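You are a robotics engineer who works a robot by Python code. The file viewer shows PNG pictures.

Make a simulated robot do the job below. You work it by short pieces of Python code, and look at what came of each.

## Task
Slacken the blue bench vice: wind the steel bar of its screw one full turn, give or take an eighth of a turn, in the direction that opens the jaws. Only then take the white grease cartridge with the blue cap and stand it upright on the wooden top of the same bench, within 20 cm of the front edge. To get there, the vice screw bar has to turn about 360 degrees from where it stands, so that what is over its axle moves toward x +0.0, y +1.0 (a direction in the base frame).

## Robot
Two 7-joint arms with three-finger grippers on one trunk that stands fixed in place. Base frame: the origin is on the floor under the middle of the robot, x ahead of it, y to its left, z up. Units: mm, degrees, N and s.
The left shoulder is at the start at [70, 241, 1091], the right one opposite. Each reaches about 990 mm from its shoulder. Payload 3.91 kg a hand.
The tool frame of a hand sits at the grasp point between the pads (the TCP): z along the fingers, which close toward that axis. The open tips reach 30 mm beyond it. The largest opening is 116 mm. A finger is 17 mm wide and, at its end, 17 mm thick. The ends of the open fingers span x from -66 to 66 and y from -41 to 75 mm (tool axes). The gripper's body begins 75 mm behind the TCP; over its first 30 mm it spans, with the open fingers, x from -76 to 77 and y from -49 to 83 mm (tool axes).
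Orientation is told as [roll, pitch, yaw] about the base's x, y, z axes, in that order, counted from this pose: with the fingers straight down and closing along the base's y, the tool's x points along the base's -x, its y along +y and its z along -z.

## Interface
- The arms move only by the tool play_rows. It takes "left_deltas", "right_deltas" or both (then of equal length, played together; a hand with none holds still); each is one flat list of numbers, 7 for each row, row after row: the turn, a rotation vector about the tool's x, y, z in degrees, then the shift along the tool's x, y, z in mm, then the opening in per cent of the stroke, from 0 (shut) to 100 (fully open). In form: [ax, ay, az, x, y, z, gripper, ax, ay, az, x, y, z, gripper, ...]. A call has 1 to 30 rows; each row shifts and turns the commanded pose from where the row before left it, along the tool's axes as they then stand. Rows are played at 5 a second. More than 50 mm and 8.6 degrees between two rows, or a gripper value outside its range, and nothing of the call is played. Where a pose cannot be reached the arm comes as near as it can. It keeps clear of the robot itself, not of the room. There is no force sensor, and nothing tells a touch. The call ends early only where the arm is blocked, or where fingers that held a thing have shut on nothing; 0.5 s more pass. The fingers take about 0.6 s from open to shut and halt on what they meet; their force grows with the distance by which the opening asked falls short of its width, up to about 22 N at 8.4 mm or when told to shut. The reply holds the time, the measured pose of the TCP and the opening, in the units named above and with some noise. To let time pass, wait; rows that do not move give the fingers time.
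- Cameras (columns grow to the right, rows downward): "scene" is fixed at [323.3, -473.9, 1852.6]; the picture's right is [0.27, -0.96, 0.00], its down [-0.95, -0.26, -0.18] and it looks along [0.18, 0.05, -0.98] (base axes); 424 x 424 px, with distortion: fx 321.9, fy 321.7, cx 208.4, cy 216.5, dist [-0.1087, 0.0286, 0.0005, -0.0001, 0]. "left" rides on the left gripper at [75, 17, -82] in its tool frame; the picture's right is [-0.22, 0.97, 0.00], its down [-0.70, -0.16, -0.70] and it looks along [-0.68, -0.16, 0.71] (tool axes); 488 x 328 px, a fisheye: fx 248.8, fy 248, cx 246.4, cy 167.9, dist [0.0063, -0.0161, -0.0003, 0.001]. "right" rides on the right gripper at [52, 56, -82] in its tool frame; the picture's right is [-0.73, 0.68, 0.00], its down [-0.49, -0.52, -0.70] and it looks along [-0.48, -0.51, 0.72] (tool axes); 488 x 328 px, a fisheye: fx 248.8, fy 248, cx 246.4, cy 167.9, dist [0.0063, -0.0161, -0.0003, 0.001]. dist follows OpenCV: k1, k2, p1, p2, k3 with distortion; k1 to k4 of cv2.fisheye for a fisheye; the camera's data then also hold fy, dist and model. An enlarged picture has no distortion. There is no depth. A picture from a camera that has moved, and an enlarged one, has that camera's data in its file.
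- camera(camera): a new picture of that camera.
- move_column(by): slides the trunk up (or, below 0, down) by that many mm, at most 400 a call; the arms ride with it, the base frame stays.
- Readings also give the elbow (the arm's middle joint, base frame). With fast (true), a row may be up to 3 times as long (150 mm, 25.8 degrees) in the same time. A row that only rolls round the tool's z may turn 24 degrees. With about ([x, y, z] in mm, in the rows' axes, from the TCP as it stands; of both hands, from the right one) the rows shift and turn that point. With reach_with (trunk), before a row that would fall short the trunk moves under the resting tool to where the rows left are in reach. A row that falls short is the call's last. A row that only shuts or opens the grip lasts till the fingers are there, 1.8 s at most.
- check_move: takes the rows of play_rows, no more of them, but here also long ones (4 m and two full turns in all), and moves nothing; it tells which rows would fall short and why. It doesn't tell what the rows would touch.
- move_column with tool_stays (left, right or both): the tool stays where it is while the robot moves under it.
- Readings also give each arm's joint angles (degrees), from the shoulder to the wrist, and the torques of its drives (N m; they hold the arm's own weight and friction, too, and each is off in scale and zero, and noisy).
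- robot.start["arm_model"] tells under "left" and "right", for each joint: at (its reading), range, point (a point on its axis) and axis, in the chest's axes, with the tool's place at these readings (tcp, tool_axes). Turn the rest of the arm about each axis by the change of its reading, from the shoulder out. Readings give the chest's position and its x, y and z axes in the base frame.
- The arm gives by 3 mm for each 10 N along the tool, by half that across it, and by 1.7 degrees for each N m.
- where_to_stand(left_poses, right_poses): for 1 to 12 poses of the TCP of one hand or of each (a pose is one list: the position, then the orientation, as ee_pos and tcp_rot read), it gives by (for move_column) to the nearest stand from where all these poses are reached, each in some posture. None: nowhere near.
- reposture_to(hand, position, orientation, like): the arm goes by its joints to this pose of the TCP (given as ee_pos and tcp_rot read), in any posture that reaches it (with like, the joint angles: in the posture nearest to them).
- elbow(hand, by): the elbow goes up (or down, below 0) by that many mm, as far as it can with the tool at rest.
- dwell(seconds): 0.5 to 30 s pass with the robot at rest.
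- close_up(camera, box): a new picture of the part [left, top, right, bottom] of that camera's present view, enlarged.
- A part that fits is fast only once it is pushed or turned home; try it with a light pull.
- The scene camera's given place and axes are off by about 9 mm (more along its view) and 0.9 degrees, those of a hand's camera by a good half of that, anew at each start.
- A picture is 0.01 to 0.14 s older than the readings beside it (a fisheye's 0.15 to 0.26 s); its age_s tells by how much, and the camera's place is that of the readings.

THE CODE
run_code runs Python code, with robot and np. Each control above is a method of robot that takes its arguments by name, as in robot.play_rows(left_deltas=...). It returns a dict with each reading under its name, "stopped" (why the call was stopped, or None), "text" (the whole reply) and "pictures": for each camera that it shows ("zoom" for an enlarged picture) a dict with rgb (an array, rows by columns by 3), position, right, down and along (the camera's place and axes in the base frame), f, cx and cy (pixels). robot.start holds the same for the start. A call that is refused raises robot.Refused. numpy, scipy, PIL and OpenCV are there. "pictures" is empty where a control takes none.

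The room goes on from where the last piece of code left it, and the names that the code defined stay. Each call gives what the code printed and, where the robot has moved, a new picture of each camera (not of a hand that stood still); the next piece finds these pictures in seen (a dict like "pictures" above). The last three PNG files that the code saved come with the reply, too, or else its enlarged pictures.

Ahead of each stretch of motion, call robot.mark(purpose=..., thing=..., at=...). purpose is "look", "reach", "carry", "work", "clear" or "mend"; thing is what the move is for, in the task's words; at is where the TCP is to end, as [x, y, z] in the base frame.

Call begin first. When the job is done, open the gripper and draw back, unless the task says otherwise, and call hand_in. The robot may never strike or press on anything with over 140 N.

Request:
begin()

```text
The code runs in /workdir/runs/start0.
t: 0.0
left_ee_pos: [549.8, -34.0, 1140.4]
left_tcp_rot: [0.0, 0.1, -0.1]
left_width: 116.0
left_joint angles: [153.2, 2.0, 43.8, 82.8, 8.4, -94.4, 72.4]
left_joint torques: [20.37, 6.68, 4.52, -10.47, 0.05, 0.02, -0.09]
left_elbow: [255.5, 234.9, 1410.7]
right_ee_pos: [210.5, -663.5, 1044.9]
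right_tcp_rot: [0.0, 0.1, -0.1]
right_width: 115.9
right_joint angles: [154.9, 4.2, -83.3, 112.3, 48.5, -74.6, -75.0]
right_joint torques: [10.68, -14.07, -4.34, -12.45, -0.08, 0.03, 0.02]
right_elbow: [229.3, -301.8, 1423.3]
trunk travel left (down, up): [-628.0, 212.0]
chest position: [2.8, -1.9, 1090.4]
chest axes: [[1.0, 0.0, -0.0029], [0.0, 1.0, 0.0017], [0.0029, -0.0017, 1.0]]
at 0 s; pictures: scene, right, left
```

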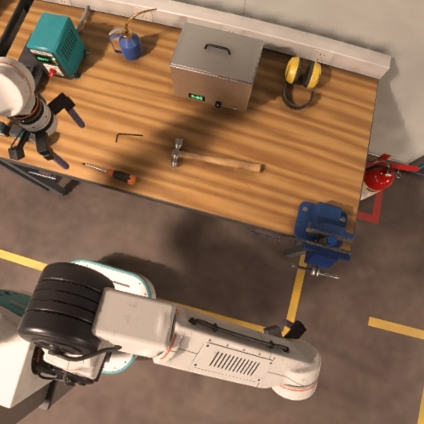

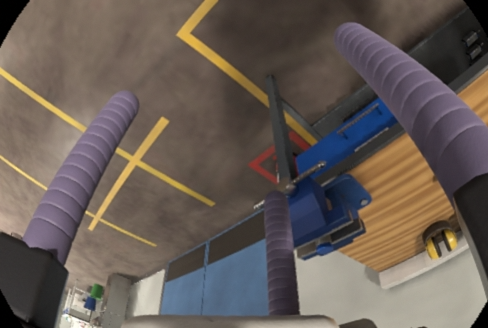

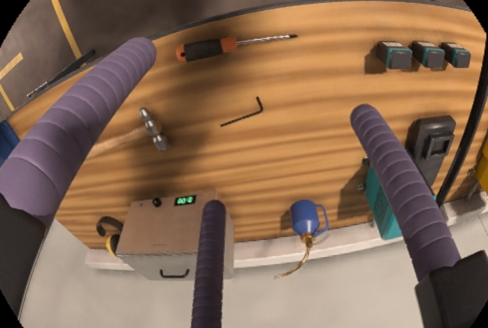

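```python
import json
print(robot.start.keys())
print(robot.start['arm_model'])
for k,v in robot.start['pictures'].items():
    print(k,{a:b for a,b in v.items() if a!='rgb'})
r=robot.close_up(camera='scene',box=[270,185,380,295])
z1=r['pictures']['zoom']
print({a:b for a,b in z1.items() if a!='rgb'})
r=robot.close_up(camera='right',box=[230,140,390,280])
z2=r['pictures']['zoom']
print({a:b for a,b in z2.items() if a!='rgb'})
```

```text
dict_keys(['stopped', 'text', 't', 'left_ee_pos', 'left_tcp_rot', 'left_width', 'left_joint angles', 'left_joint torques', 'left_elbow', 'right_ee_pos', 'right_tcp_rot', 'right_width', 'right_joint angles', 'right_joint torques', 'right_elbow', 'trunk travel left (down, up)', 'chest position', 'chest axes', 'pictures', 'arm_model'])
{'left': {'at': [153.21, 2.05, 43.77, 82.8, 8.38, -94.41, 72.38], 'range': [[-66.0, 170.0], [-23.0, 147.0], [-147.0, 147.0], [2.0, 144.0], [-164.0, 164.0], [-164.0, 164.0], [-172.0, 172.0]], 'point': [[66.8, 167.0, 0.3], [66.8, 242.9, 0.1], [116.5, 247.0, 99.3], [253.9, 234.1, 321.0], [354.0, 153.1, 327.9], [541.6, -27.6, 278.5], [541.9, -27.8, 223.5]], 'axis': [[0.0, -1.0, 0.0017], [-0.8939, 0.0008, 0.4482], [-0.4479, -0.0372, -0.8933], [0.6069, 0.7211, -0.3343], [-0.7076, 0.6817, 0.186], [-0.8281, -0.2612, 0.496], [-0.006, 0.0032, 1.0]], 'slides': [False, False, False, False, False, False, False], 'tcp': [542.9, -28.3, 53.5], 'tool_axes': [[-1.0, -0.0008, -0.006], [-0.0008, 1.0, -0.0032], [0.006, -0.0032, -1.0]]}, 'right': {'at': [154.93, 4.15, -83.25, 112.25, 48.53, -74.6, -74.99], 'range': [[-66.0, 170.0], [-23.0, 147.0], [-147.0, 147.0], [2.0, 144.0], [-164.0, 164.0], [-164.0, 164.0], [-172.0, 172.0]], 'point': [[66.8, -163.2, 0.8], [66.8, -239.1, 1.0], [113.5, -247.0, 101.4], [224.8, -297.6, 332.2], [227.3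, -423.0, 302.2], [203.8, -658.9, 183.6], [204.1, -659.1, 128.6]], 'axis': [[0.0, -1.0, 0.0017], [0.907, -0.0007, -0.4212], [0.42, -0.0709, 0.9047], [0.9043, 0.1165, -0.4107], [-0.0885, -0.89, -0.4472], [-0.8338, -0.2259, -0.5037], [0.005, -0.0028, -1.0]], 'slides': [False, False, False, False, False, False, False], 'tcp': [205.0, -659.5, -41.4], 'tool_axes': [[-1.0, -0.0003, -0.005], [-0.0002, 1.0, -0.0028], [0.005, -0.0028, -1.0]]}}
scene {'position': array([ 323.3, -473.9, 1852.6]), 'right': array([ 0.2656, -0.9641,  0.    ]), 'down': array([-0.948 , -0.2612, -0.1817]), 'along': array([ 0.1752,  0.0483, -0.9833]), 'f': 321.9, 'cx': 208.4, 'cy': 216.5, 'fy': 321.7, 'dist': array([-1.087e-01,  2.860e-02,  5.000e-04, -1.000e-04,  0.000e+00]), 'model': 'radial', 'age_s': 0.086}
right {'position': array([ 159.1, -607.3, 1128. ]), 'right': array([ 0.7317,  0.6816, -0.0009]), 'down': array([ 0.4874, -0.5223,  0.6998]), 'along': array([ 0.4765, -0.5124, -0.7144]), 'f': 248.8, 'cx': 246.4, 'cy': 167.9, 'fy': 248.0, 'dist': array([ 0.0063, -0.0161, -0.0003,  0.001 ]), 'model': 'fisheye', 'age_s': 0.185}
left {'position': array([ 473.9,  -16.2, 1222.1]), 'right': array([0.2243, 0.9745, 0.001 ]), 'down': array([ 0.6955, -0.1608,  0.7003]), 'along': array([ 0.6826, -0.1564, -0.7138]), 'f': 248.8, 'cx': 246.4, 'cy': 167.9, 'fy': 248.0, 'dist': array([ 0.0063, -0.0161, -0.0003,  0.001 ]), 'model': 'fisheye', 'age_s': 0.186}
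{'position': array([ 323.3, -473.9, 1852.6]), 'right': array([ 0.2656, -0.9641,  0.    ]), 'down': array([-0.948 , -0.2612, -0.1817]), 'along': array([ 0.1752,  0.0483, -0.9833]), 'f': 1174.7, 'cx': -226.0, 'cy': 122.7, 'age_s': 0.086}
{'position': array([ 159.1, -607.3, 1128. ]), 'right': array([ 0.7317,  0.6816, -0.0009]), 'down': array([ 0.4874, -0.5223,  0.6998]), 'along': array([ 0.4765, -0.5124, -0.7144]), 'f': 624.4, 'cx': 44.1, 'cy': 109.9, 'age_s': 0.185}
at 0 s; pictures: 002_zoom.png, 003_zoom.png
```

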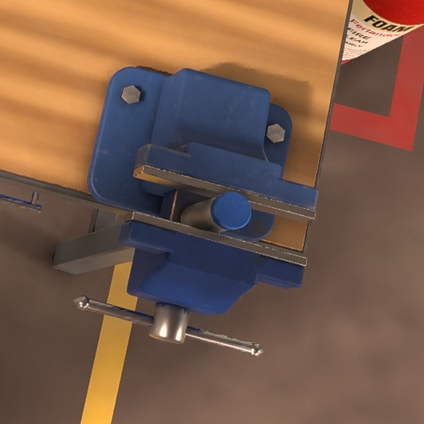

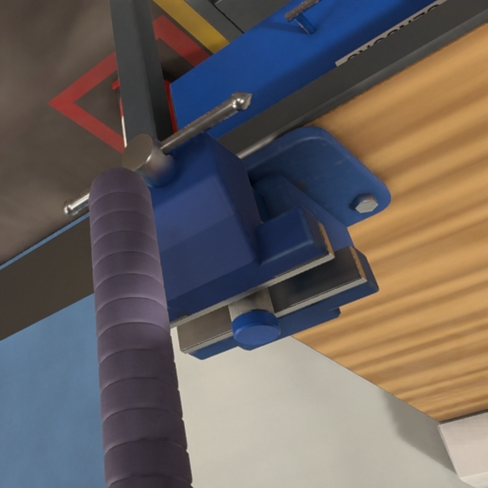

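```python
import cv2
from PIL import Image
from scipy.spatial.transform import Rotation as Rot
def ray(p,u,v):
    if 'dist' in p and p.get('model'):
        K=np.array([[p['f'],0,p['cx']],[0,p['fy'],p['cy']],[0,0,1.]])
        pt=np.array([[[u,v]]],float)
        if p['model']=='fisheye': x,y=cv2.fisheye.undistortPoints(pt,K,np.array(p['dist']))[0,0]
        else: x,y=cv2.undistortPoints(pt,K,np.array(p['dist']))[0,0]
    else:
        x=(u-p['cx'])/p['f']; y=(v-p['cy'])/p['f']
    d=np.array(p['along'])+x*np.array(p['right'])+y*np.array(p['down'])
    return np.array(p['position'],float),d/np.linalg.norm(d)
def proj(p,P):
    d=np.array(P,float)-p['position']
    c=np.array([d@p['right'],d@p['down'],d@p['along']])
    if 'dist' in p and p.get('model'):
        K=np.array([[p['f'],0,p['cx']],[0,p['fy'],p['cy']],[0,0,1.]])
        if p['model']=='fisheye': return cv2.fisheye.projectPoints(c.reshape(1,1,3),np.zeros(3),np.zeros(3),K,np.array(p['dist']))[0].ravel()
        return cv2.projectPoints(c.reshape(1,1,3),np.zeros(3),np.zeros(3),K,np.array(p['dist']))[0].ravel()
    return np.array([p['cx']+p['f']*c[0]/c[2],p['cy']+p['f']*c[1]/c[2]])
def tri(*rs):
    A=np.zeros((3,3));b=np.zeros(3)
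    for o,d in rs:
        M=np.eye(3)-np.outer(d,d);A+=M;b+=M@o
    P=np.linalg.solve(A,b)
    return P.round(1),[round(float(np.linalg.norm(np.cross(P-o,d))),1) for o,d in rs]
def onz(r,z):
    o,d=r; return (o+d*(z-o[2])/d[2]).round(1)
def onx(r,x):
    o,d=r; return (o+d*(x-o[0])/d[0]).round(1)
print('ball +y',tri(ray(z1,82,303),ray(z2,241,101)))
print('ball -y',tri(ray(z1,257,350),ray(z2,70,209)))
print('cap',tri(ray(z1,231,210),ray(z2,256,333)))
print('bolt',tri(ray(z1,131,94),ray(z2,366,205)))
print('hub end',tri(ray(z1,166,340),ray(z2,137,152)))
print('front jaw corner',tri(ray(z1,133,212),ray(z2,334,257)))
print('rear jaw corner',tri(ray(z1,135,173),ray(z2,366,279)))
r=robot.close_up(camera='scene',box=[283,220,353,290]);z3=r['pictures']['zoom']
r=robot.close_up(camera='right',box=[245,150,335,215]);z4=r['pictures']['zoom']
r=robot.close_up(camera='left',box=[0,80,90,180]);z5=r['pictures']['zoom']
```

```text
ball +y (array([ 421. , -715.2,  856.9]), [0.5, 0.5])
ball -y (array([ 422.4, -863.5,  856. ]), [0.5, 0.5])
cap (array([ 512.4, -790. ,  945.3]), [1.0, 1.0])
bolt (array([ 615.1, -724.3,  829. ]), [1.2, 1.2])
hub end (array([ 410. , -788.6,  857.2]), [0.2, 0.2])
front jaw corner (array([ 493.6, -721. ,  930.3]), [0.9, 0.9])
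rear jaw corner (array([ 523.5, -716.7,  933.5]), [2.4, 2.4])
at 0 s; pictures: 004_zoom.png, 005_zoom.png, 006_zoom.png
```

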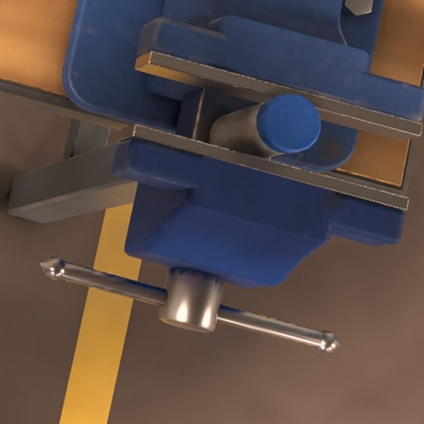

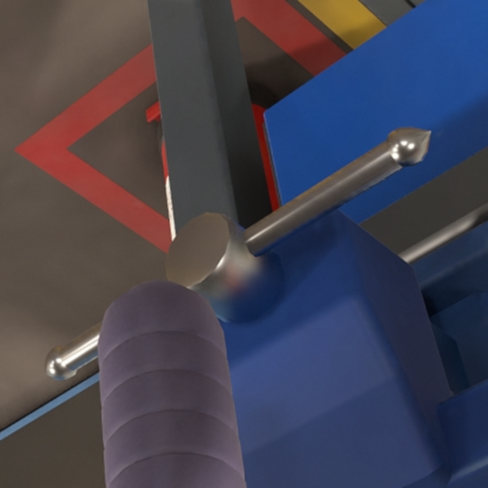

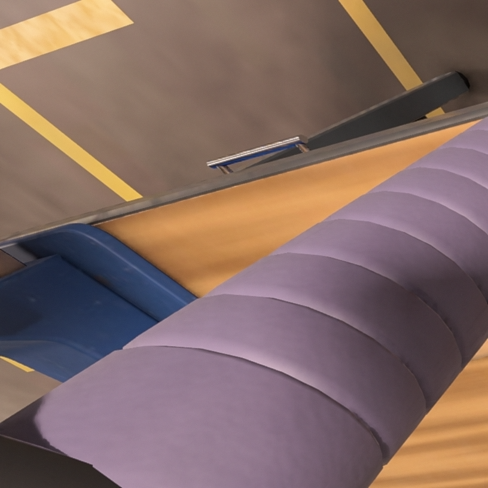

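```python
R0=np.diag([-1.,1,-1])
def Rof(rpy): return Rot.from_euler('xyz',rpy,degrees=True).as_matrix()@R0
def rpyof(R): return Rot.from_matrix(R@R0.T).as_euler('xyz',degrees=True)
def rows_from(p,R,way):
    out=[];p=np.array(p,float)
    for q,Q,g in way:
        rv=Rot.from_matrix(R.T@Q).as_rotvec(degrees=True); sh=R.T@(np.array(q)-p)
        out+=[*map(float,rv),*map(float,sh),float(g)]; p=np.array(q,float);R=Q
    return out
def slerp(A,B,s): return A@Rot.from_rotvec(s*Rot.from_matrix(A.T@B).as_rotvec()).as_matrix()
def ease(t): return t*t*(3-2*t)
def bez(P,s):
    P=[np.array(a,float) for a in P]
    while len(P)>1: P=[(1-s)*a+s*b for a,b in zip(P[:-1],P[1:])]
    return P[0]
S=robot.start['pictures']
print('ball +y',tri(ray(z3,54,268),ray(z4,407,146)))
print('ball -y',tri(ray(z3,328,342),ray(z4,61,363)))
print('hub end',tri(ray(z3,187,324),ray(z4,198,250)))
print('cart bottom', [ (z,onz(ray(z3,237,135),z)) for z in (860,870,880,890)])
for z in (810,820,830):
    print(z,[onz(ray(S['scene'],*uv),z) for uv in [(80,179),(200,210),(290,235),(377,80)]])
print('hammer end',onz(ray(S['scene'],263,168),835))
print('allen corner',tri(ray(S['scene'],117,134),ray(S['left'],262,110)))
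print('screwdriver tip',tri(ray(S['scene'],82,164),ray(S['left'],297,36)))
p0=np.array(robot.start['right_ee_pos']);Rs=Rof(robot.start['right_tcp_rot'])
Rf=Rof([0,-90,0]);print(Rf.round(2))
way=[(bez([p0,[230,-700,930],[340,-740,886]],s),slerp(Rs,Rf,s),0) for s in np.linspace(0,1,9)[1:]]
way+=[([405,-740,886],Rf,0)]
for a in np.linspace(30,-345,16): way.append(([405,-789+55*np.cos(np.radians(a)),857+55*np.sin(np.radians(a))],Rf,0))
print(robot.check_move(right_deltas=rows_from(p0,Rs,way))['text'])
# overlay of finger model
im=cv2.resize(S['right']['rgb'],None,fx=3,fy=3,interpolation=cv2.INTER_CUBIC)
def sph(pic,C,r,n=40):
    d=C-pic['position'];L=np.linalg.norm(d);d=d/L
    a=np.cross(d,[0.3,0.2,1]);a/=np.linalg.norm(a);b=np.cross(d,a)
    return [proj(pic,C-d*r*r/L+r*np.sqrt(1-r*r/L/L)*(a*np.cos(t)+b*np.sin(t))) for t in np.linspace(0,2*np.pi,n)]
for a in (90,210,330):
    C=p0+Rs@np.array([66.5*np.cos(np.radians(a)),66.5*np.sin(np.radians(a)),21.5])
    for uv in sph(S['right'],C,8.5): cv2.circle(im,tuple(int(round(c)) for c in (uv+.5)*3-.5),1,(0,255,0),-1)
Image.fromarray(im).save('ov.png')
```

```text
ball +y (array([ 421.5, -715.7,  856. ]), [0.9, 0.9])
ball -y (array([ 422.6, -863.1,  854.5]), [0.4, 0.4])
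hub end (array([ 411.7, -789.2,  855.6]), [0.0, 0.0])
cart bottom [(860, array([ 516.3, -793.1,  860. ])), (870, array([ 514.3, -789.8,  870. ])), (880, array([ 512.4, -786.6,  880. ])), (890, array([ 510.4, -783.4,  890. ]))]
810 [array([518.4,  36.9, 810. ]), array([ 522.8, -390.1,  810. ]), array([ 520.7, -697.4,  810. ]), array([1183.1, -896.4,  810. ])]
820 [array([516.5,  32. , 820. ]), array([ 520.9, -390.9,  820. ]), array([ 518.8, -695.2,  820. ]), array([1174.8, -892.3,  820. ])]
830 [array([514.6,  27.1, 830. ]), array([ 518.9, -391.7,  830. ]), array([ 516.9, -693.1,  830. ]), array([1166.6, -888.3,  830. ])]
hammer end [ 711.2 -555.4  835. ]
allen corner (array([703.4, -42.3, 834.4]), [4.1, 4.1])
screwdriver tip (array([573.6,  37.8, 836.4]), [8.4, 8.4])
[[-0.  0.  1.]
 [ 0.  1.  0.]
 [-1.  0. -0.]]
every row is in reach
at 0 s; pictures: scene, ov.png
```

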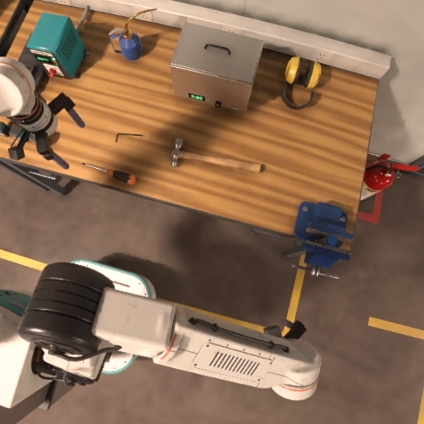

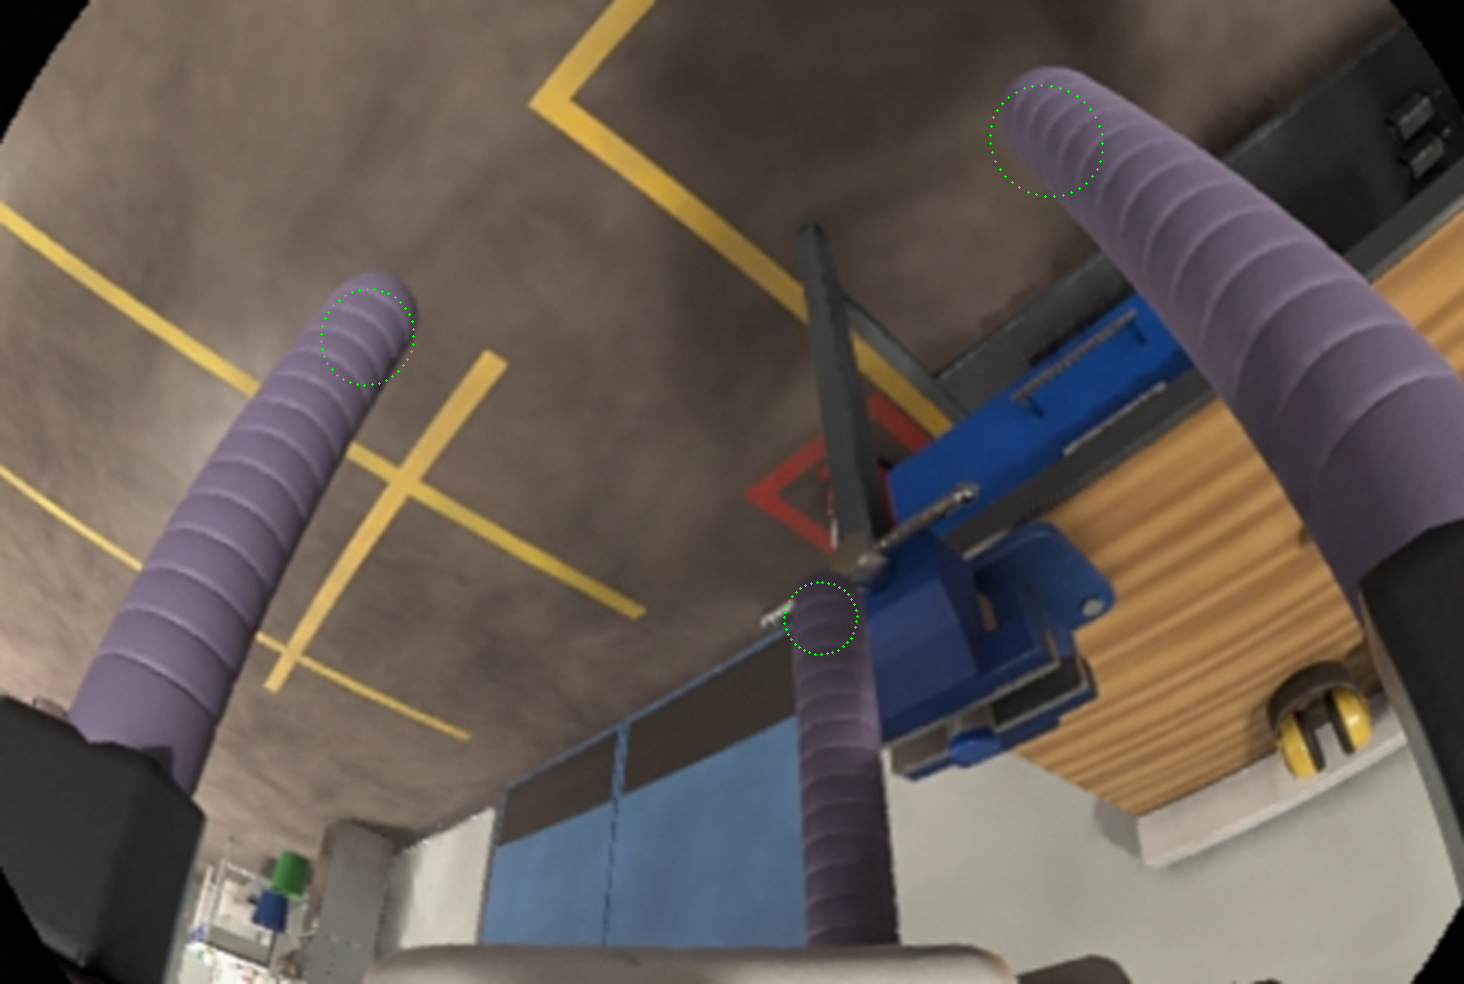

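```python
FZ=[]
for box in ([10,80,170,260],[320,10,488,190],[215,180,345,320]):
    FZ.append(robot.close_up(camera='right',box=box)['pictures']['zoom'])
print([f['rgb'].shape for f in FZ])
```

```text
[(488, 488, 3), (488, 488, 3), (488, 488, 3)]
at 0 s; pictures: 009_zoom.png, 010_zoom.png, 011_zoom.png
```

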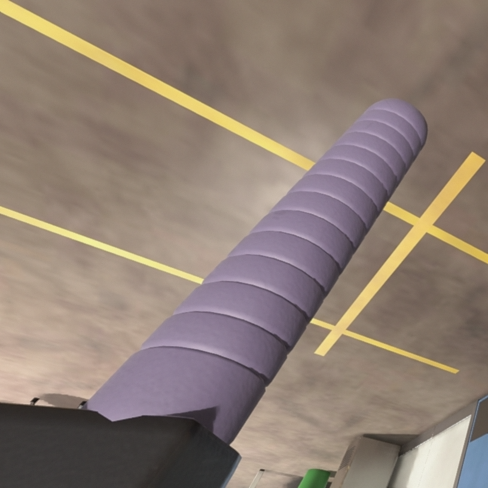

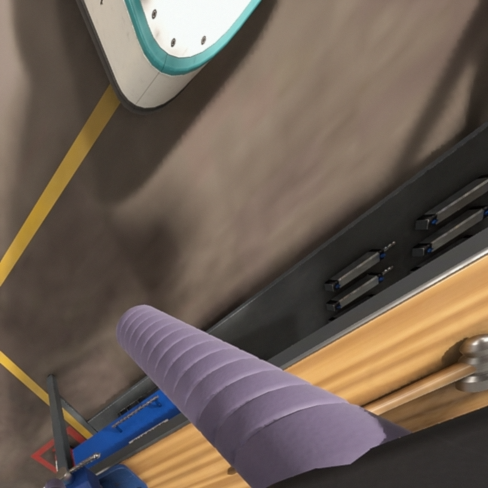

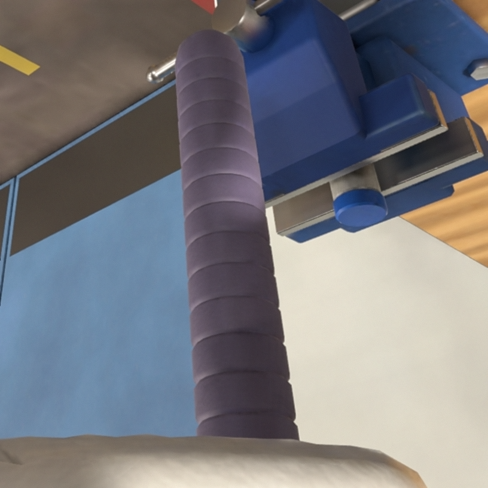

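```python
from scipy.optimize import least_squares
from scipy import ndimage as ndi
def raydist_seg(o,d,A,B):
    # distance of rays to segment
    u=B-A;L=np.linalg.norm(u);u=u/L
    w=A-o
    du=d@u; t=((d@w)*du-w@u)/(1-du**2); t=np.clip(t,0,L)
    P=A+t[:,None]*u
    return np.linalg.norm(np.cross(P-o,d),axis=1),t
data=[];vis=[]
for f,a in zip(FZ,(330,90,210)):
    I=cv2.GaussianBlur(f['rgb'].astype(np.float32),(0,0),0.8)
    m=((I[...,2]-I[...,1])/(I[...,1]+10)>0.03)&((I[...,0]-I[...,1])/(I[...,1]+10)>-0.02)
    m=ndi.binary_opening(m,iterations=2)
    lab,n=ndi.label(m);m=lab==(1+np.argmax(np.bincount(lab.ravel())[1:]));m=ndi.binary_fill_holes(m)
    big=cv2.resize(m.astype(np.uint8),None,fx=4,fy=4,interpolation=cv2.INTER_NEAREST)
    c=max(cv2.findContours(big,cv2.RETR_EXTERNAL,cv2.CHAIN_APPROX_NONE)[0],key=len)[::12,0]
    c=(c+.5)/4-.5
    D=np.array([Rs.T@ray(f,*uv)[1] for uv in c]);o=Rs.T@(f['position']-p0)
    C=np.array([66.5*np.cos(np.radians(a)),66.5*np.sin(np.radians(a)),21.5])
    ds,t=raydist_seg(o,D,C,C-[0,0,100])
    k=(t<55)&(abs(ds-8.5)<4)
    data.append((o,D[k],a));v=f['rgb'].copy()
    for uv in c[k]: cv2.circle(v,(int(round(uv[0])),int(round(uv[1]))),1,(0,255,0),-1)
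    vis.append(v)
def res(x,prior=True):
    out=[];Q=Rot.from_rotvec(x[:3],degrees=True).as_matrix()
    for o,D,a in data:
        C=np.array([66.5*np.cos(np.radians(a)),66.5*np.sin(np.radians(a)),21.5])
        ds,t=raydist_seg(o+x[3:6],D@Q.T,C,C-[0,0,100]);out+=list((ds-x[6]-x[7]*t/50)/0.5)
    if prior: out+=list(x[:3]/0.5)+list(x[3:6]/3)
    return np.array(out)
sol=least_squares(res,[0,0,0,0,0,0,8.5,0],loss='soft_l1');print(data[0][0],sol.x.round(2),np.std(res(sol.x,False))*.5)
print(np.sqrt(np.diag(np.linalg.inv(sol.jac.T@sol.jac))).round(2))
Image.fromarray(np.hstack(vis)).save('ov.png')
```

```text
[ 51.64296752  56.11020452 -83.0099925 ] [ 0.37  0.19  0.31 -1.74 -2.36  0.02  8.4  -0.1 ] 0.1845714196606345
[0.11 0.08 0.06 0.18 0.21 0.28 0.05 0.07]
at 0 s; pictures: ov.png
```

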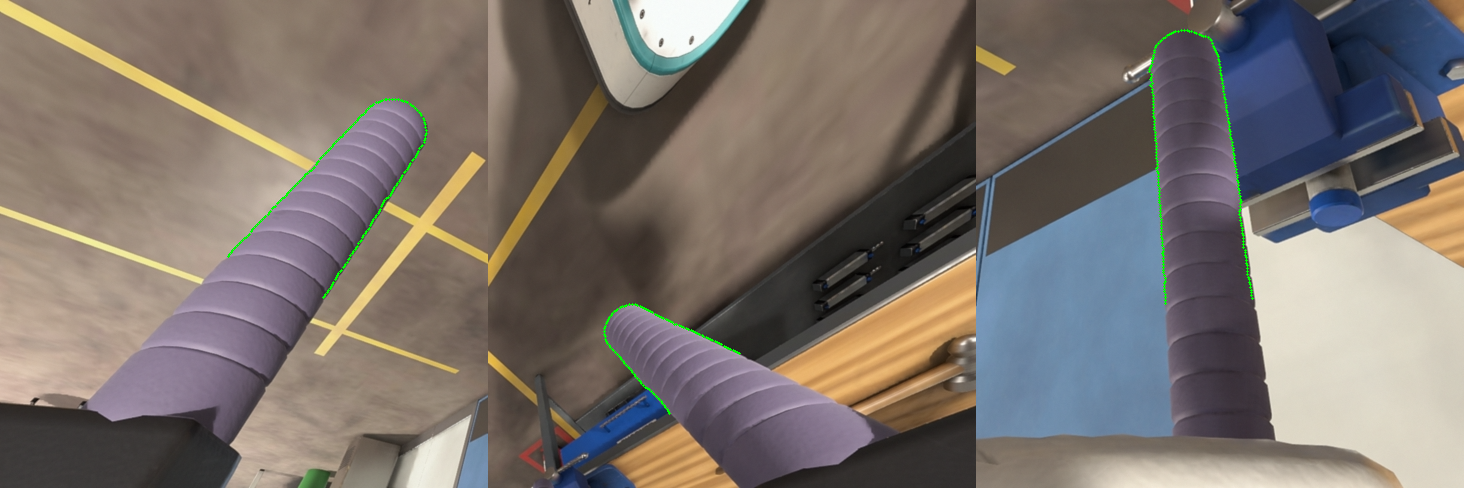

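```python
CAMQ=Rot.from_rotvec(sol.x[:3],degrees=True).as_matrix(); CAMP=data[0][0]+sol.x[3:6]
Cn=Rs.T@np.array([S['right'][k] for k in ('right','down','along')]).T
NOM=np.array([51.7,56.0,-82.4])
def fix(pic):
    q=dict(pic);C=np.array([pic[k] for k in ('right','down','along')]).T
    Rt=C@Cn.T
    C2=Rt@CAMQ@Cn
    q['right'],q['down'],q['along']=C2.T
    q['position']=pic['position']+Rt@(CAMP-NOM)
    return q
cur=[p0.copy(),Rs.copy()]
def play(way):
    global last
    last=robot.play_rows(right_deltas=rows_from(cur[0],cur[1],way))
    cur[0]=np.array(way[-1][0],float);cur[1]=way[-1][1]
    Rm=Rof(last['right_tcp_rot'])
    print('stopped',last['stopped'],'t',last['t'],'pos',last['right_ee_pos'],'want',cur[0].round(1),'rot err',Rot.from_matrix(Rm@cur[1].T).as_rotvec(degrees=True).round(2),'w',last['right_width'])
    print(' q',last['right_joint angles'],'tau',last['right_joint torques'],'elbow',last['right_elbow'],'chest',last['chest position'])
    return last
tgt=np.array([360,-740,886.])
way=[(bez([p0,[205,-715,930],[280,-740,886],tgt],ease(t)),slerp(Rs,Rf,ease(t)),100*max(0,1-ease(min(1,t*1.5)))) for t in np.linspace(0,1,19)[1:]]
print(robot.check_move(right_deltas=rows_from(p0,Rs,way))['text'])
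robot.mark(purpose='reach',thing='steel bar of the vice screw',at=[405,-740,886])
r=play(way)
```

```text
every row is in reach
stopped None t 4.7 pos [359.7, -739.9, 887.1] want [ 360. -740.  886.] rot err [0.16 0.25 0.3 ] w 8.9
 q [157.9, 58.0, -71.7, 99.9, 138.2, -113.3, -122.3] tau [6.59, -25.93, -0.3, -6.35, 0.28, -0.35, 0.06] elbow [144.3, -571.1, 1243.7] chest [3.4, -3.8, 1090.0]
at 5 s; pictures: scene, right
```

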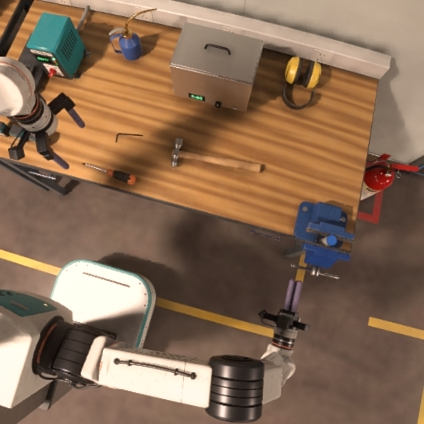

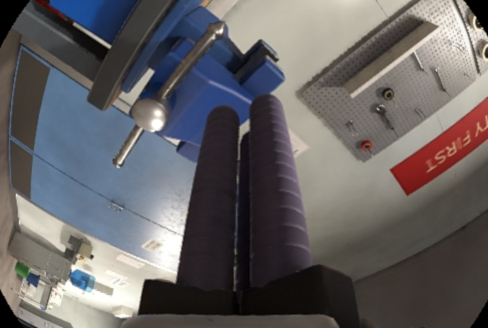

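```python
pre=seen
a1=robot.close_up(camera='right',box=[100,10,240,180])['pictures']['zoom']
a2=robot.close_up(camera='right',box=[160,0,290,130])['pictures']['zoom']
a3=robot.close_up(camera='scene',box=[275,235,345,305])['pictures']['zoom']
```

```text
at 7 s; pictures: 015_zoom.png, 016_zoom.png, 017_zoom.png
```

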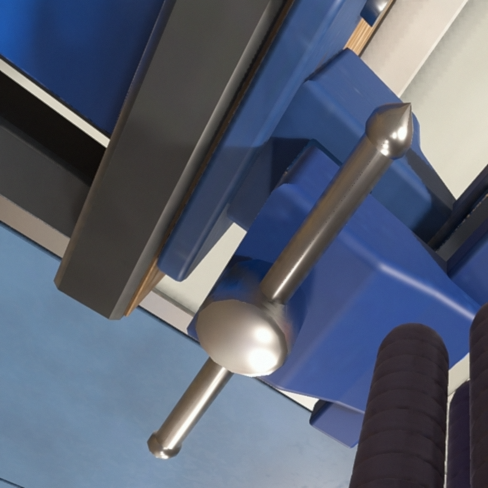

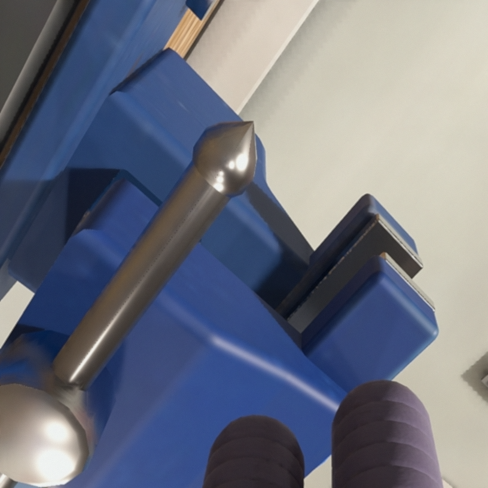

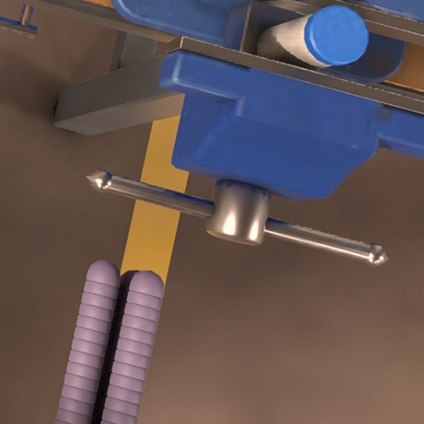

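```python
A1,A2,Z2,Z4=fix(a1),fix(a2),fix(z2),fix(z4)
pm=np.array(r['right_ee_pos']);Rm=Rof(r['right_tcp_rot'])
print('cam in tool',Rm.T@(a1['position']-pm))
bp,e=tri(ray(A1,390,132),ray(Z4,407,146));print('ball+',bp,e)
bm,e=tri(ray(A1,164,444),ray(Z4,61,363));print('ball-',bm,e)
print('tip+',tri(ray(A1,411,102),ray(Z4,431,132)))
hb,e=tri(ray(A1,241,338),ray(Z4,198,250));print('hub',hb,e)
jc,e=tri(ray(A2,436,309),ray(Z2,334,257));print('jaw corner',jc,e)
jr,e=tri(ray(A2,423,266),ray(Z2,366,279));print('rear jaw corner',jr,e)
for a in (90,210,330):
    C=pm+Rm@np.array([12.95*np.cos(np.radians(a)),12.95*np.sin(np.radians(a)),21.5]);print(a,C.round(1),proj(a3,C).round(1),proj(A2,C).round(1))
print('scene proj',proj(a3,bp),(101,181),proj(a3,bm),(375,255),proj(a3,hb),(234,237),proj(a3,jc),(181,38))
```

```text
cam in tool [ 52.12192256  57.27948385 -81.47346757]
ball+ [ 431.4 -724.8  846.5] [1.4, 1.4]
ball- [ 433.4 -876.9  845.7] [1.7, 1.7]
tip+ (array([ 431.7, -716.3,  846.5]), [1.5, 1.5])
hub [ 422.7 -800.8  845.5] [1.6, 1.6]
jaw corner [ 502.7 -729.4  925.5] [0.8, 0.8]
rear jaw corner [ 540.6 -729.3  925. ] [0.5, 0.5]
90 [ 381.1 -726.8  887. ] [121.9 261.8] [374.8 439.1]
210 [ 381.3 -746.3  898.2] [165.7 272.3] [342.9 538.1]
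330 [ 381.2 -746.2  875.8] [152.8 271.6] [251.4 471.4]
scene proj [118.27834202 167.78463311] (101, 181) [397.58490179 240.74986983] (375, 255) [253.2989497  221.89628581] (234, 237) [200.38408865  25.75799731] (181, 38)
at 7 s; pictures: none, as the robot has not moved
```

```python
C90=pm+Rm@np.array([0,12.95,21.5])
obs=[(bp,a3,(101,181)),(bm,a3,(375,255)),(hb,a3,(234,237)),(jc,a3,(181,38)),(C90,a3,(103.5,277))]
def sfixx(pic,x):
    q=dict(pic);Q=Rot.from_rotvec(x[:3],degrees=True).as_matrix()
    for k in ('right','down','along'): q[k]=Q@pic[k]
    q['position']=pic['position']+x[3:];return q
def rs(x): return np.concatenate([(proj(sfixx(p,x),P)-uv)/2 for P,p,uv in obs]+[x[:3]/.7,x[3:]/np.array([7,7,12])])
ss=least_squares(rs,np.zeros(6));print(ss.x.round(2),ss.fun.round(1))
sfix=lambda p:sfixx(p,ss.x)
A3=sfix(a3)
print('hub base top',onz(ray(A3,245,183),860))
print('face low corners',tri(ray(A3,172,164),ray(A1,283,184)),tri(ray(A3,305,198),ray(A1,188,333)))
print('face upper corners',tri(ray(A3,197,171),ray(A1,380,264)),tri(ray(A3,327,199),ray(A1,277,389)))
print('cap',tri(ray(A3,337,35),ray(Z2,256,333)))
print('bolt',tri(ray(sfix(z1),131,94),ray(Z2,366,205)))
print('bar dia',np.linalg.norm(onx(ray(A1,316,207),432)-onx(ray(A1,342,225),432)))
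print('hub width',onz(ray(A3,209,213),846),onz(ray(A3,266,226),846))
print('cap width',onz(ray(A3,305,30),940),onz(ray(A3,369,40),940))
```

```text
[-0.41 -0.49  0.1   0.3  -0.15  1.18] [-0.7  0.3  1.  -0.  -0.1 -0.6  0.2  1.  -0.3 -0.7 -0.6 -0.7  0.1  0.
 -0.   0.1]
hub base top [ 450.  -796.2  860. ]
face low corners (array([ 453.3, -763.7,  831.9]), [1.0, 1.0]) (array([ 455.2, -837.6,  831.6]), [1.3, 1.3])
face upper corners (array([ 449.4, -764.5,  869.2]), [3.2, 3.2]) (array([ 452.7, -835.7,  869.6]), [0.9, 0.9])
cap (array([ 522.6, -800.4,  940.7]), [1.2, 1.2])
bolt (array([ 629. , -734.8,  819.7]), [1.0, 1.0])
bar dia 8.238931969618319
hub width [ 430.9 -785.3  846. ] [ 432.4 -816.3  846. ]
cap width [ 521.3 -783.6  940. ] [ 525.  -815.3  940. ]
at 7 s; pictures: none, as the robot has not moved
```

```python
CY,CZ,RR=-800.8,846.0,56.0
def circ(a):
    x=415-4*np.clip((25.3-a)/360,0,1)
    return np.array([x,CY+RR*np.cos(np.radians(a)),CZ+RR*np.sin(np.radians(a))])
st=circ(34)
way=[(bez([cur[0],[385,-755,885],[413,-758,883],st],s),Rf,0) for s in (0.07,0.22,0.42,0.62,0.82,1.0)]
way+=[(circ(a),Rf,0) for a in (28,22,15,6,-5,-17,-29,-41,-52,-60,-64.7)]
robot.mark(purpose='work',thing='steel bar of the vice screw',at=[float(v) for v in circ(25.3-360)])
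r=play(way)
```

```text
stopped None t 11.0 pos [414.9, -773.5, 797.7] want [ 414.  -776.9  795.4] rot err [-0.05  0.09  0.3 ] w 8.9
 q [145.0, 72.8, -50.7, 81.7, 129.6, -100.3, -127.7] tau [7.65, -24.5, 1.14, -7.64, 0.71, -0.15, 0.0] elbow [134.3, -601.5, 1151.1] chest [3.3, -3.8, 1089.8]
at 11 s; pictures: scene, right
```

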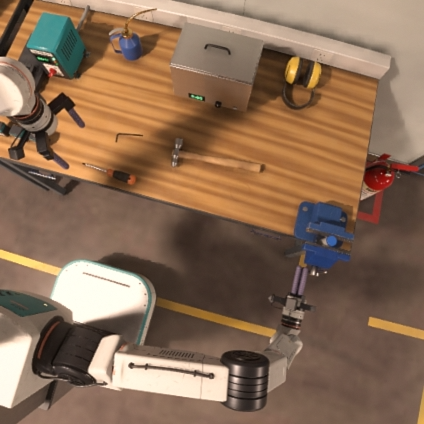

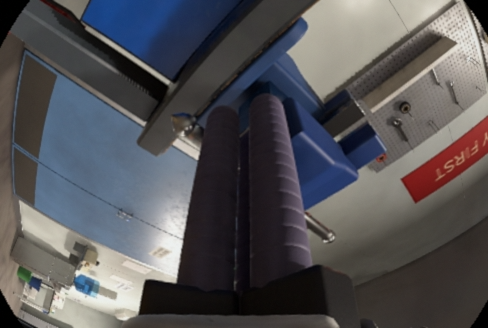

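```python
b1=robot.close_up(camera='right',box=[160,80,350,260])['pictures']['zoom']
b3=robot.close_up(camera='scene',box=[280,225,350,295])['pictures']['zoom']
B1=fix(b1);B3=sfix(b3)
for z in (846-76,846+76): print(proj(B1,[431,CY,z]),proj(B3,[431,CY,z]))
print(proj(B3,[522.6,-800.4,940.7]))
```

```text
[ 42.39464885 160.32741678] [163.35398281 281.52650057]
[440.49032243 409.60353692] [259.85108221 276.90586457]
[309.92254069  95.34567954]
at 13 s; pictures: 020_zoom.png, 021_zoom.png
```

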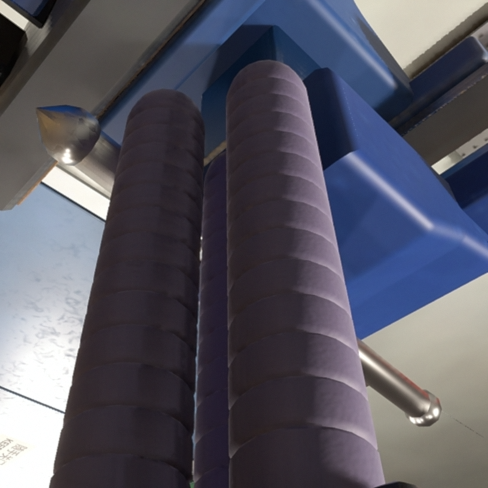

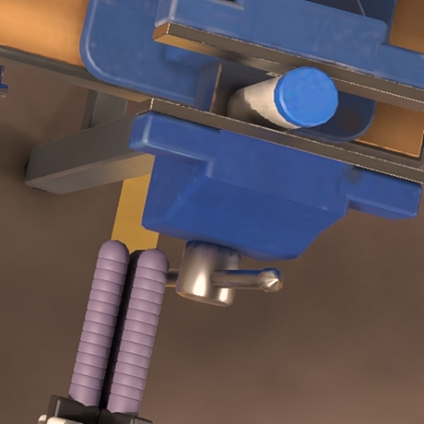

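```python
print('top ball',tri(ray(B3,270,280),ray(B1,424,408)),'low',onx(ray(B1,70,134),431))
angs=[-70,-80]+list(np.linspace(-93,-322,18))+[-331,-336]
r=play([(circ(a),Rf,0) for a in angs])
c1=robot.close_up(camera='right',box=[100,20,320,240])['pictures']['zoom']
c3=robot.close_up(camera='scene',box=[280,225,350,295])['pictures']['zoom']
```

```text
top ball (array([ 431.9, -806. ,  920.1]), [1.0, 1.0]) low [ 431.  -791.1  770.7]
stopped None t 20.0 pos [411.2, -747.9, 872.3] want [ 411.  -749.6  868.8] rot err [-0.1  -0.03  0.3 ] w 8.9
 q [152.6, 60.1, -61.7, 95.0, 137.0, -106.0, -125.5] tau [7.66, -23.49, 0.46, -6.69, 0.1, -0.18, 0.04] elbow [159.3, -577.5, 1226.8] chest [3.1, -2.7, 1091.3]
at 20 s; pictures: scene, right, 023_zoom.png, 024_zoom.png
```

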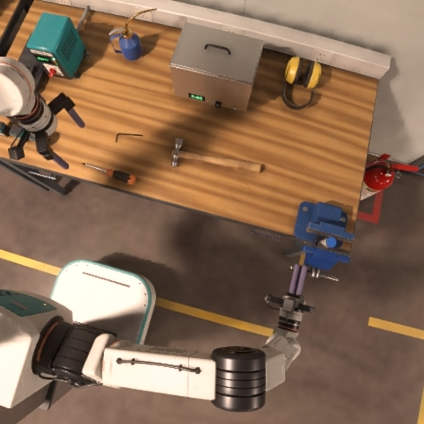

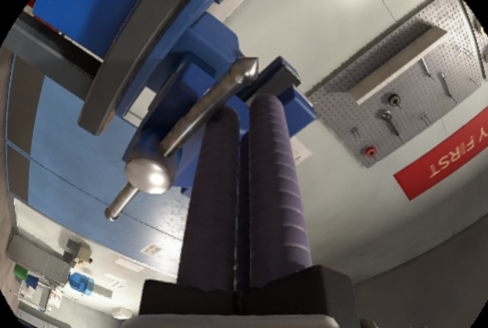

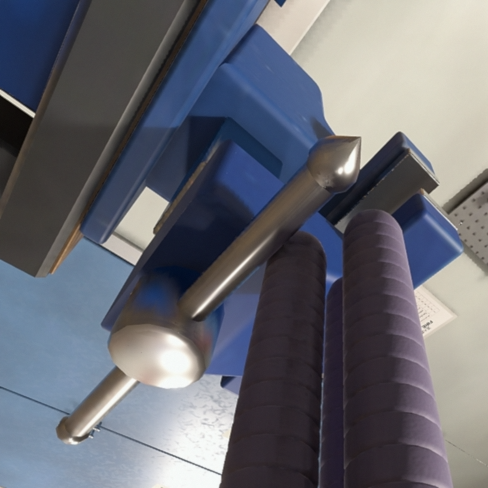

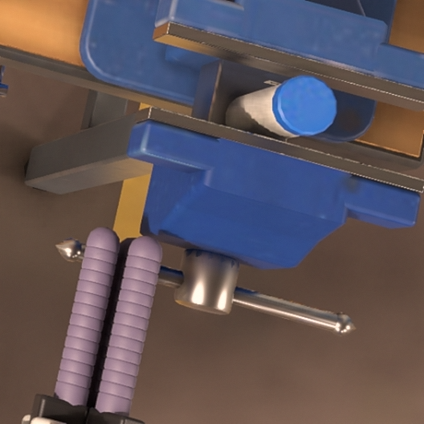

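```python
C1=fix(c1);C3=sfix(c3)
q1,_=tri(ray(C1,334,164),ray(C3,71,250));q2,_=tri(ray(C1,70,430),ray(C3,342,324))
print(q1,q2,'turn',360-np.degrees(np.arctan2(q1[2]-q2[2],q1[1]-q2[1]))+np.degrees(np.arctan2(bp[2]-bm[2],bp[1]-bm[1])))
cap=onz(ray(C3,306,105),940.7);print('cap',cap)
Rd=Rof([0,0,0])
tgt=np.array([cap[0],cap[1],1000.])
way=[]
for t in np.linspace(0,1,21)[1:]:
    s=ease(t);u=ease(np.clip((t-0.15)/0.85,0,1));g=55*ease(np.clip((t-0.4)/0.5,0,1))
    way.append((bez([cur[0],[365,-750,905],[400,-785,1035],tgt],s),slerp(Rf,Rd,u),g))
def boxd(P,lo,hi): return np.linalg.norm(np.maximum(0,np.maximum(np.array(lo)-P,P-np.array(hi))))
cl=[]
for p,Q,g in way:
    rr=max(8.9,g*1.16)/2+8.5
    F=[p+Q@np.array([rr*np.cos(np.radians(a)),rr*np.sin(np.radians(a)),21.5]) for a in (90,210,330)]
    cl.append(round(min(min(boxd(f,[447,-840,828],[560,-762,942]),boxd(f,[478,-875,880],[560,-728,926]),boxd(f,[423,-886,842],[431,-716,853])) for f in F)-8.5))
print(cl)
chk=robot.check_move(right_deltas=rows_from(cur[0],cur[1],way))['text'];print(chk)
if 'every row' in chk and min(cl[3:])>3:
    robot.mark(purpose='reach',thing='white grease cartridge with the blue cap',at=[float(cap[0]),float(cap[1]),957.5])
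    r=play(way)
    d1=robot.close_up(camera='right',box=[170,20,330,160])['pictures']['zoom']
```

```text
[ 426.6 -725.   848. ] [ 427.5 -876.6  842. ] turn 358.0348956088877
cap [ 517.4 -799.5  940.7]
[-3, -1, 4, 10, 19, 23, 24, 22, 18, 18, 18, 19, 20, 22, 25, 27, 28, 28, 28, 28]
every row is in reach
stopped None t 27.5 pos [518.6, -796.3, 1002.6] want [ 517.4 -799.5 1000. ] rot err [-0.1 -0.   0.3] w 64.7
 q [117.1, 26.9, -75.1, 47.1, 87.8, -106.1, -36.5] tau [26.58, -11.61, -6.37, -8.27, -0.08, 0.03, -0.04] elbow [354.7, -437.8, 1227.0] chest [3.9, -2.6, 1090.1]
at 27 s; pictures: scene, right, 028_zoom.png
```

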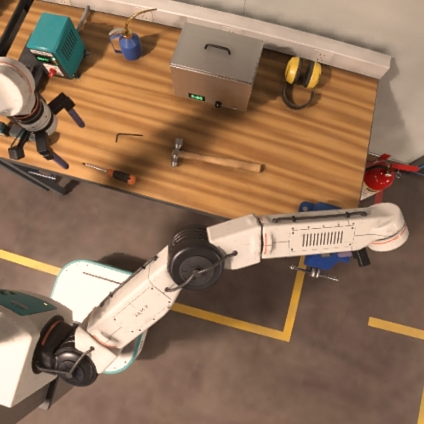

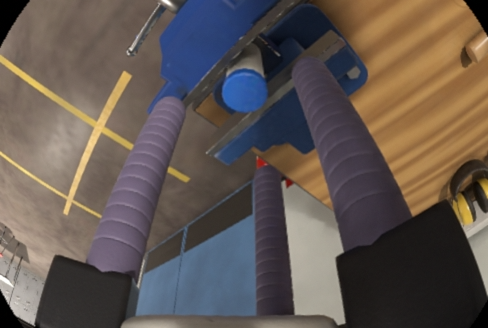

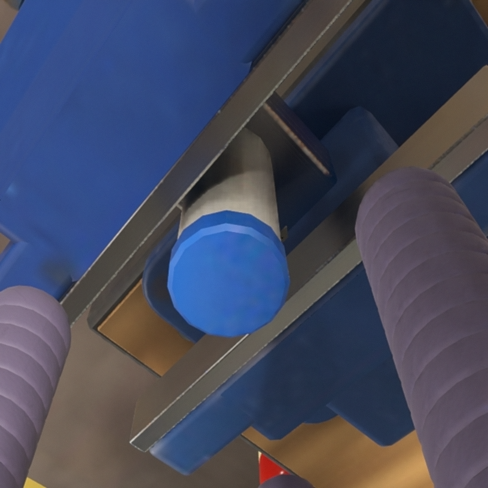

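```python
over=seen
d2=robot.close_up(camera='right',box=[270,0,390,110])['pictures']['zoom']
d3=robot.close_up(camera='right',box=[100,0,200,80])['pictures']['zoom']
D1=fix(d1);D2=fix(d2);Z3=sfix(z3);Z1=sfix(z1);F2=fix(FZ[2])
print('cap',tri(ray(D1,229,281),ray(C3,307,105)),onz(ray(D1,229,281),940.7))
print('rear jaw -y corner',tri(ray(D1,130,442),ray(Z2,181,351)),tri(ray(D1,130,442),ray(Z1,316,218)))
print('bench corner',tri(ray(D1,88,322),ray(A1,124,319)), tri(ray(D1,97,329),ray(A1,128,315)),tri(ray(D1,88,322),ray(C1,47,277)))
print('slide corner',tri(ray(D1,331,175),ray(C3,222,60)))
Image.fromarray(np.hstack([d2['rgb'],d3['rgb']])).save('ov.png')
Image.fromarray(cv2.resize(d1['rgb'],None,fx=2,fy=2,interpolation=cv2.INTER_CUBIC)).save('ov2.png')
```

```text
cap (array([ 517.4, -799.1,  941.6]), [0.5, 0.5]) [ 517.8 -799.   940.7]
rear jaw -y corner (array([ 538.2, -871.7,  924.3]), [0.9, 0.9]) (array([ 539.4, -872.3,  922.1]), [0.2, 0.2])
bench corner (array([ 529.5, -916.1,  800.7]), [1.9, 1.9]) (array([ 535. , -916.7,  800.6]), [1.6, 1.6]) (array([ 530.1, -918. ,  798.2]), [1.6, 1.6])
slide corner (array([ 545.8, -779.3,  858.6]), [1.0, 1.0])
at 27 s; pictures: ov.png, ov2.png
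```

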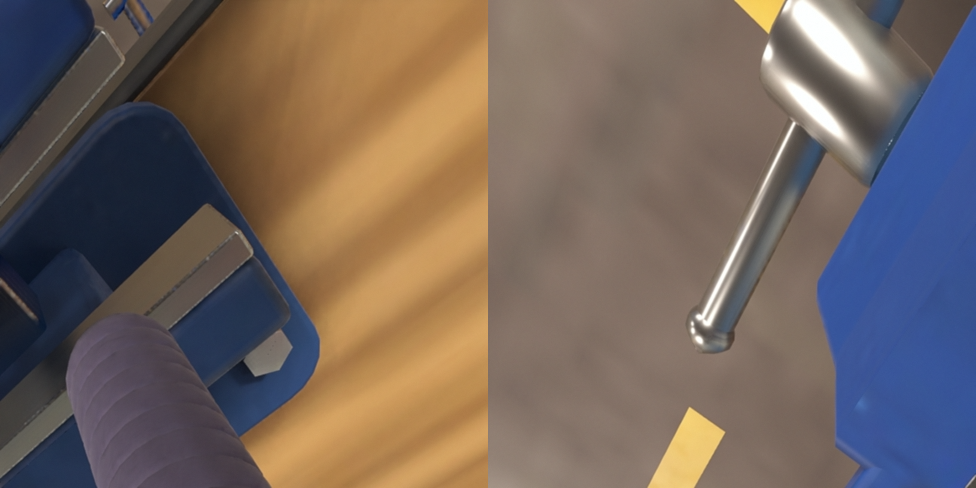

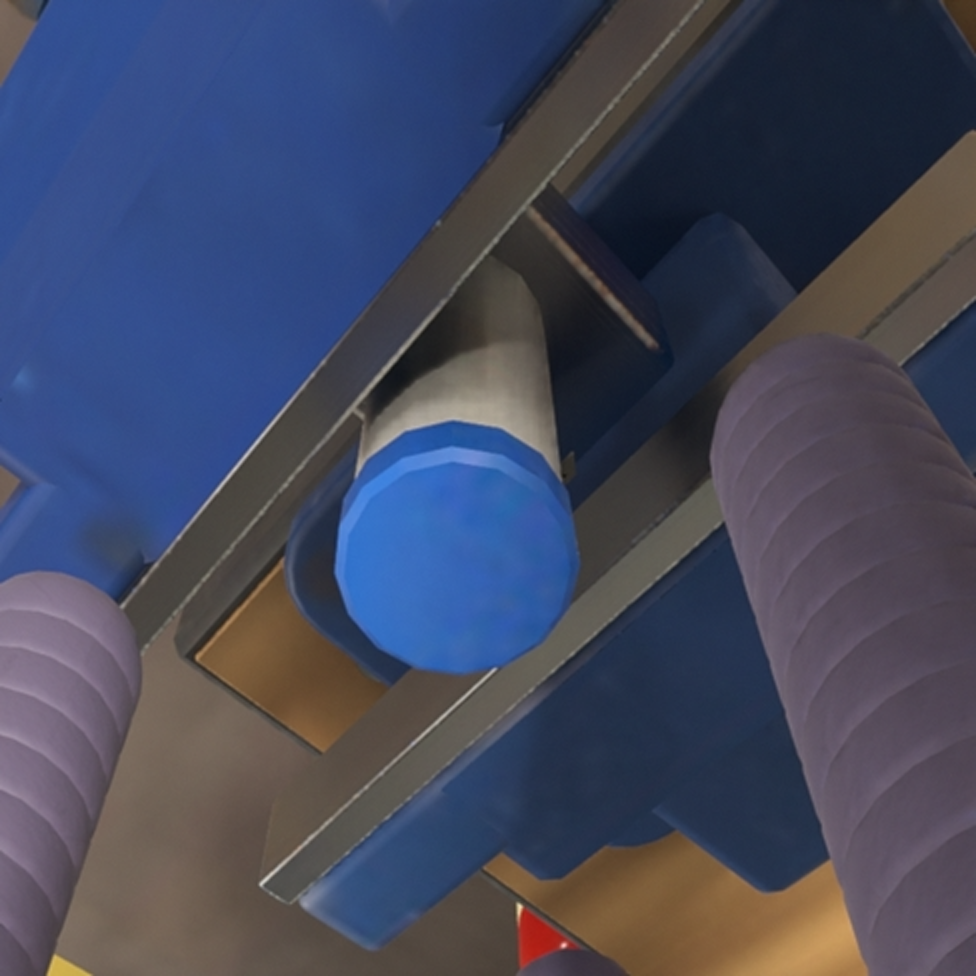

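```python
print('rear jaw +y',tri(ray(D2,240,230),ray(A2,423,266)),tri(ray(D2,240,230),ray(C1,439,184)))
print('front jaw +y',tri(ray(D2,125,59),ray(C1,461,234)))
print('bolt',tri(ray(D2,267,352),ray(Z2,366,205)))
def meas(n=6):
    P=[];Q=[]
    for i in range(n):
        c=robot.camera(camera='right');pic=c['pictures']['right']
        Rt=np.array([pic[k] for k in ('right','down','along')]).T@Cn.T
        P.append(pic['position']-Rt@NOM);Q.append(c.get('right_ee_pos'))
    return np.array(P),Q
P,Q=meas();print(P.round(1),Q)
```

```text
rear jaw +y (array([ 539.2, -728.6,  924.4]), [0.0, 0.0]) (array([ 539.5, -729.2,  923.5]), [0.7, 0.7])
front jaw +y (array([ 498.9, -729.8,  929.4]), [0.8, 0.8])
bolt (array([ 627.9, -734.4,  821.2]), [1.2, 1.2])
[[ 518.2 -796.8 1002.7]
 [ 518.2 -796.8 1002.7]
 [ 518.2 -796.8 1002.7]
 [ 518.2 -796.8 1002.7]
 [ 518.2 -796.8 1002.7]
 [ 518.2 -796.8 1002.7]] [None, None, None, None, None, None]
at 27 s; pictures: none, as the robot has not moved
```

```python
print('front jaw',tri(ray(D2,125,59),ray(C3,151,108)),tri(ray(D2,101,28),ray(C1,461,234)))
cur[0]=cur[0]+np.array([0.9,2.5,2.0]);cur[1]=Rot.from_rotvec([-0.05,0.03,0.3],degrees=True).as_matrix()@cur[1]
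Rd=cur[1].copy()
G=np.array([517.5,-799.3,957.3]);s0=cur[0].copy()
way=[(s0+(G-s0)*ease(t),Rd,55) for t in np.linspace(0,1,7)[1:]]+[(G,Rd,0)]
r=play(way)
e1=robot.close_up(camera='right',box=[160,30,340,190])['pictures']['zoom']
```

```text
front jaw (array([ 498.3, -729. ,  928.7]), [0.8, 0.8]) (array([ 493.3, -729.3,  925.8]), [0.2, 0.2])
stopped None t 29.8 pos [517.4, -799.6, 957.8] want [ 517.5 -799.3  957.3] rot err [ 0.05  0.07 -0.1 ] w 28.1
 q [112.6, 26.5, -74.6, 49.8, 89.8, -102.1, -40.4] tau [26.69, -9.4, -6.81, -8.56, -0.08, 0.02, 0.04] elbow [363.3, -430.9, 1204.5] chest [3.9, -2.7, 1090.6]
at 30 s; pictures: scene, right, 039_zoom.png
```

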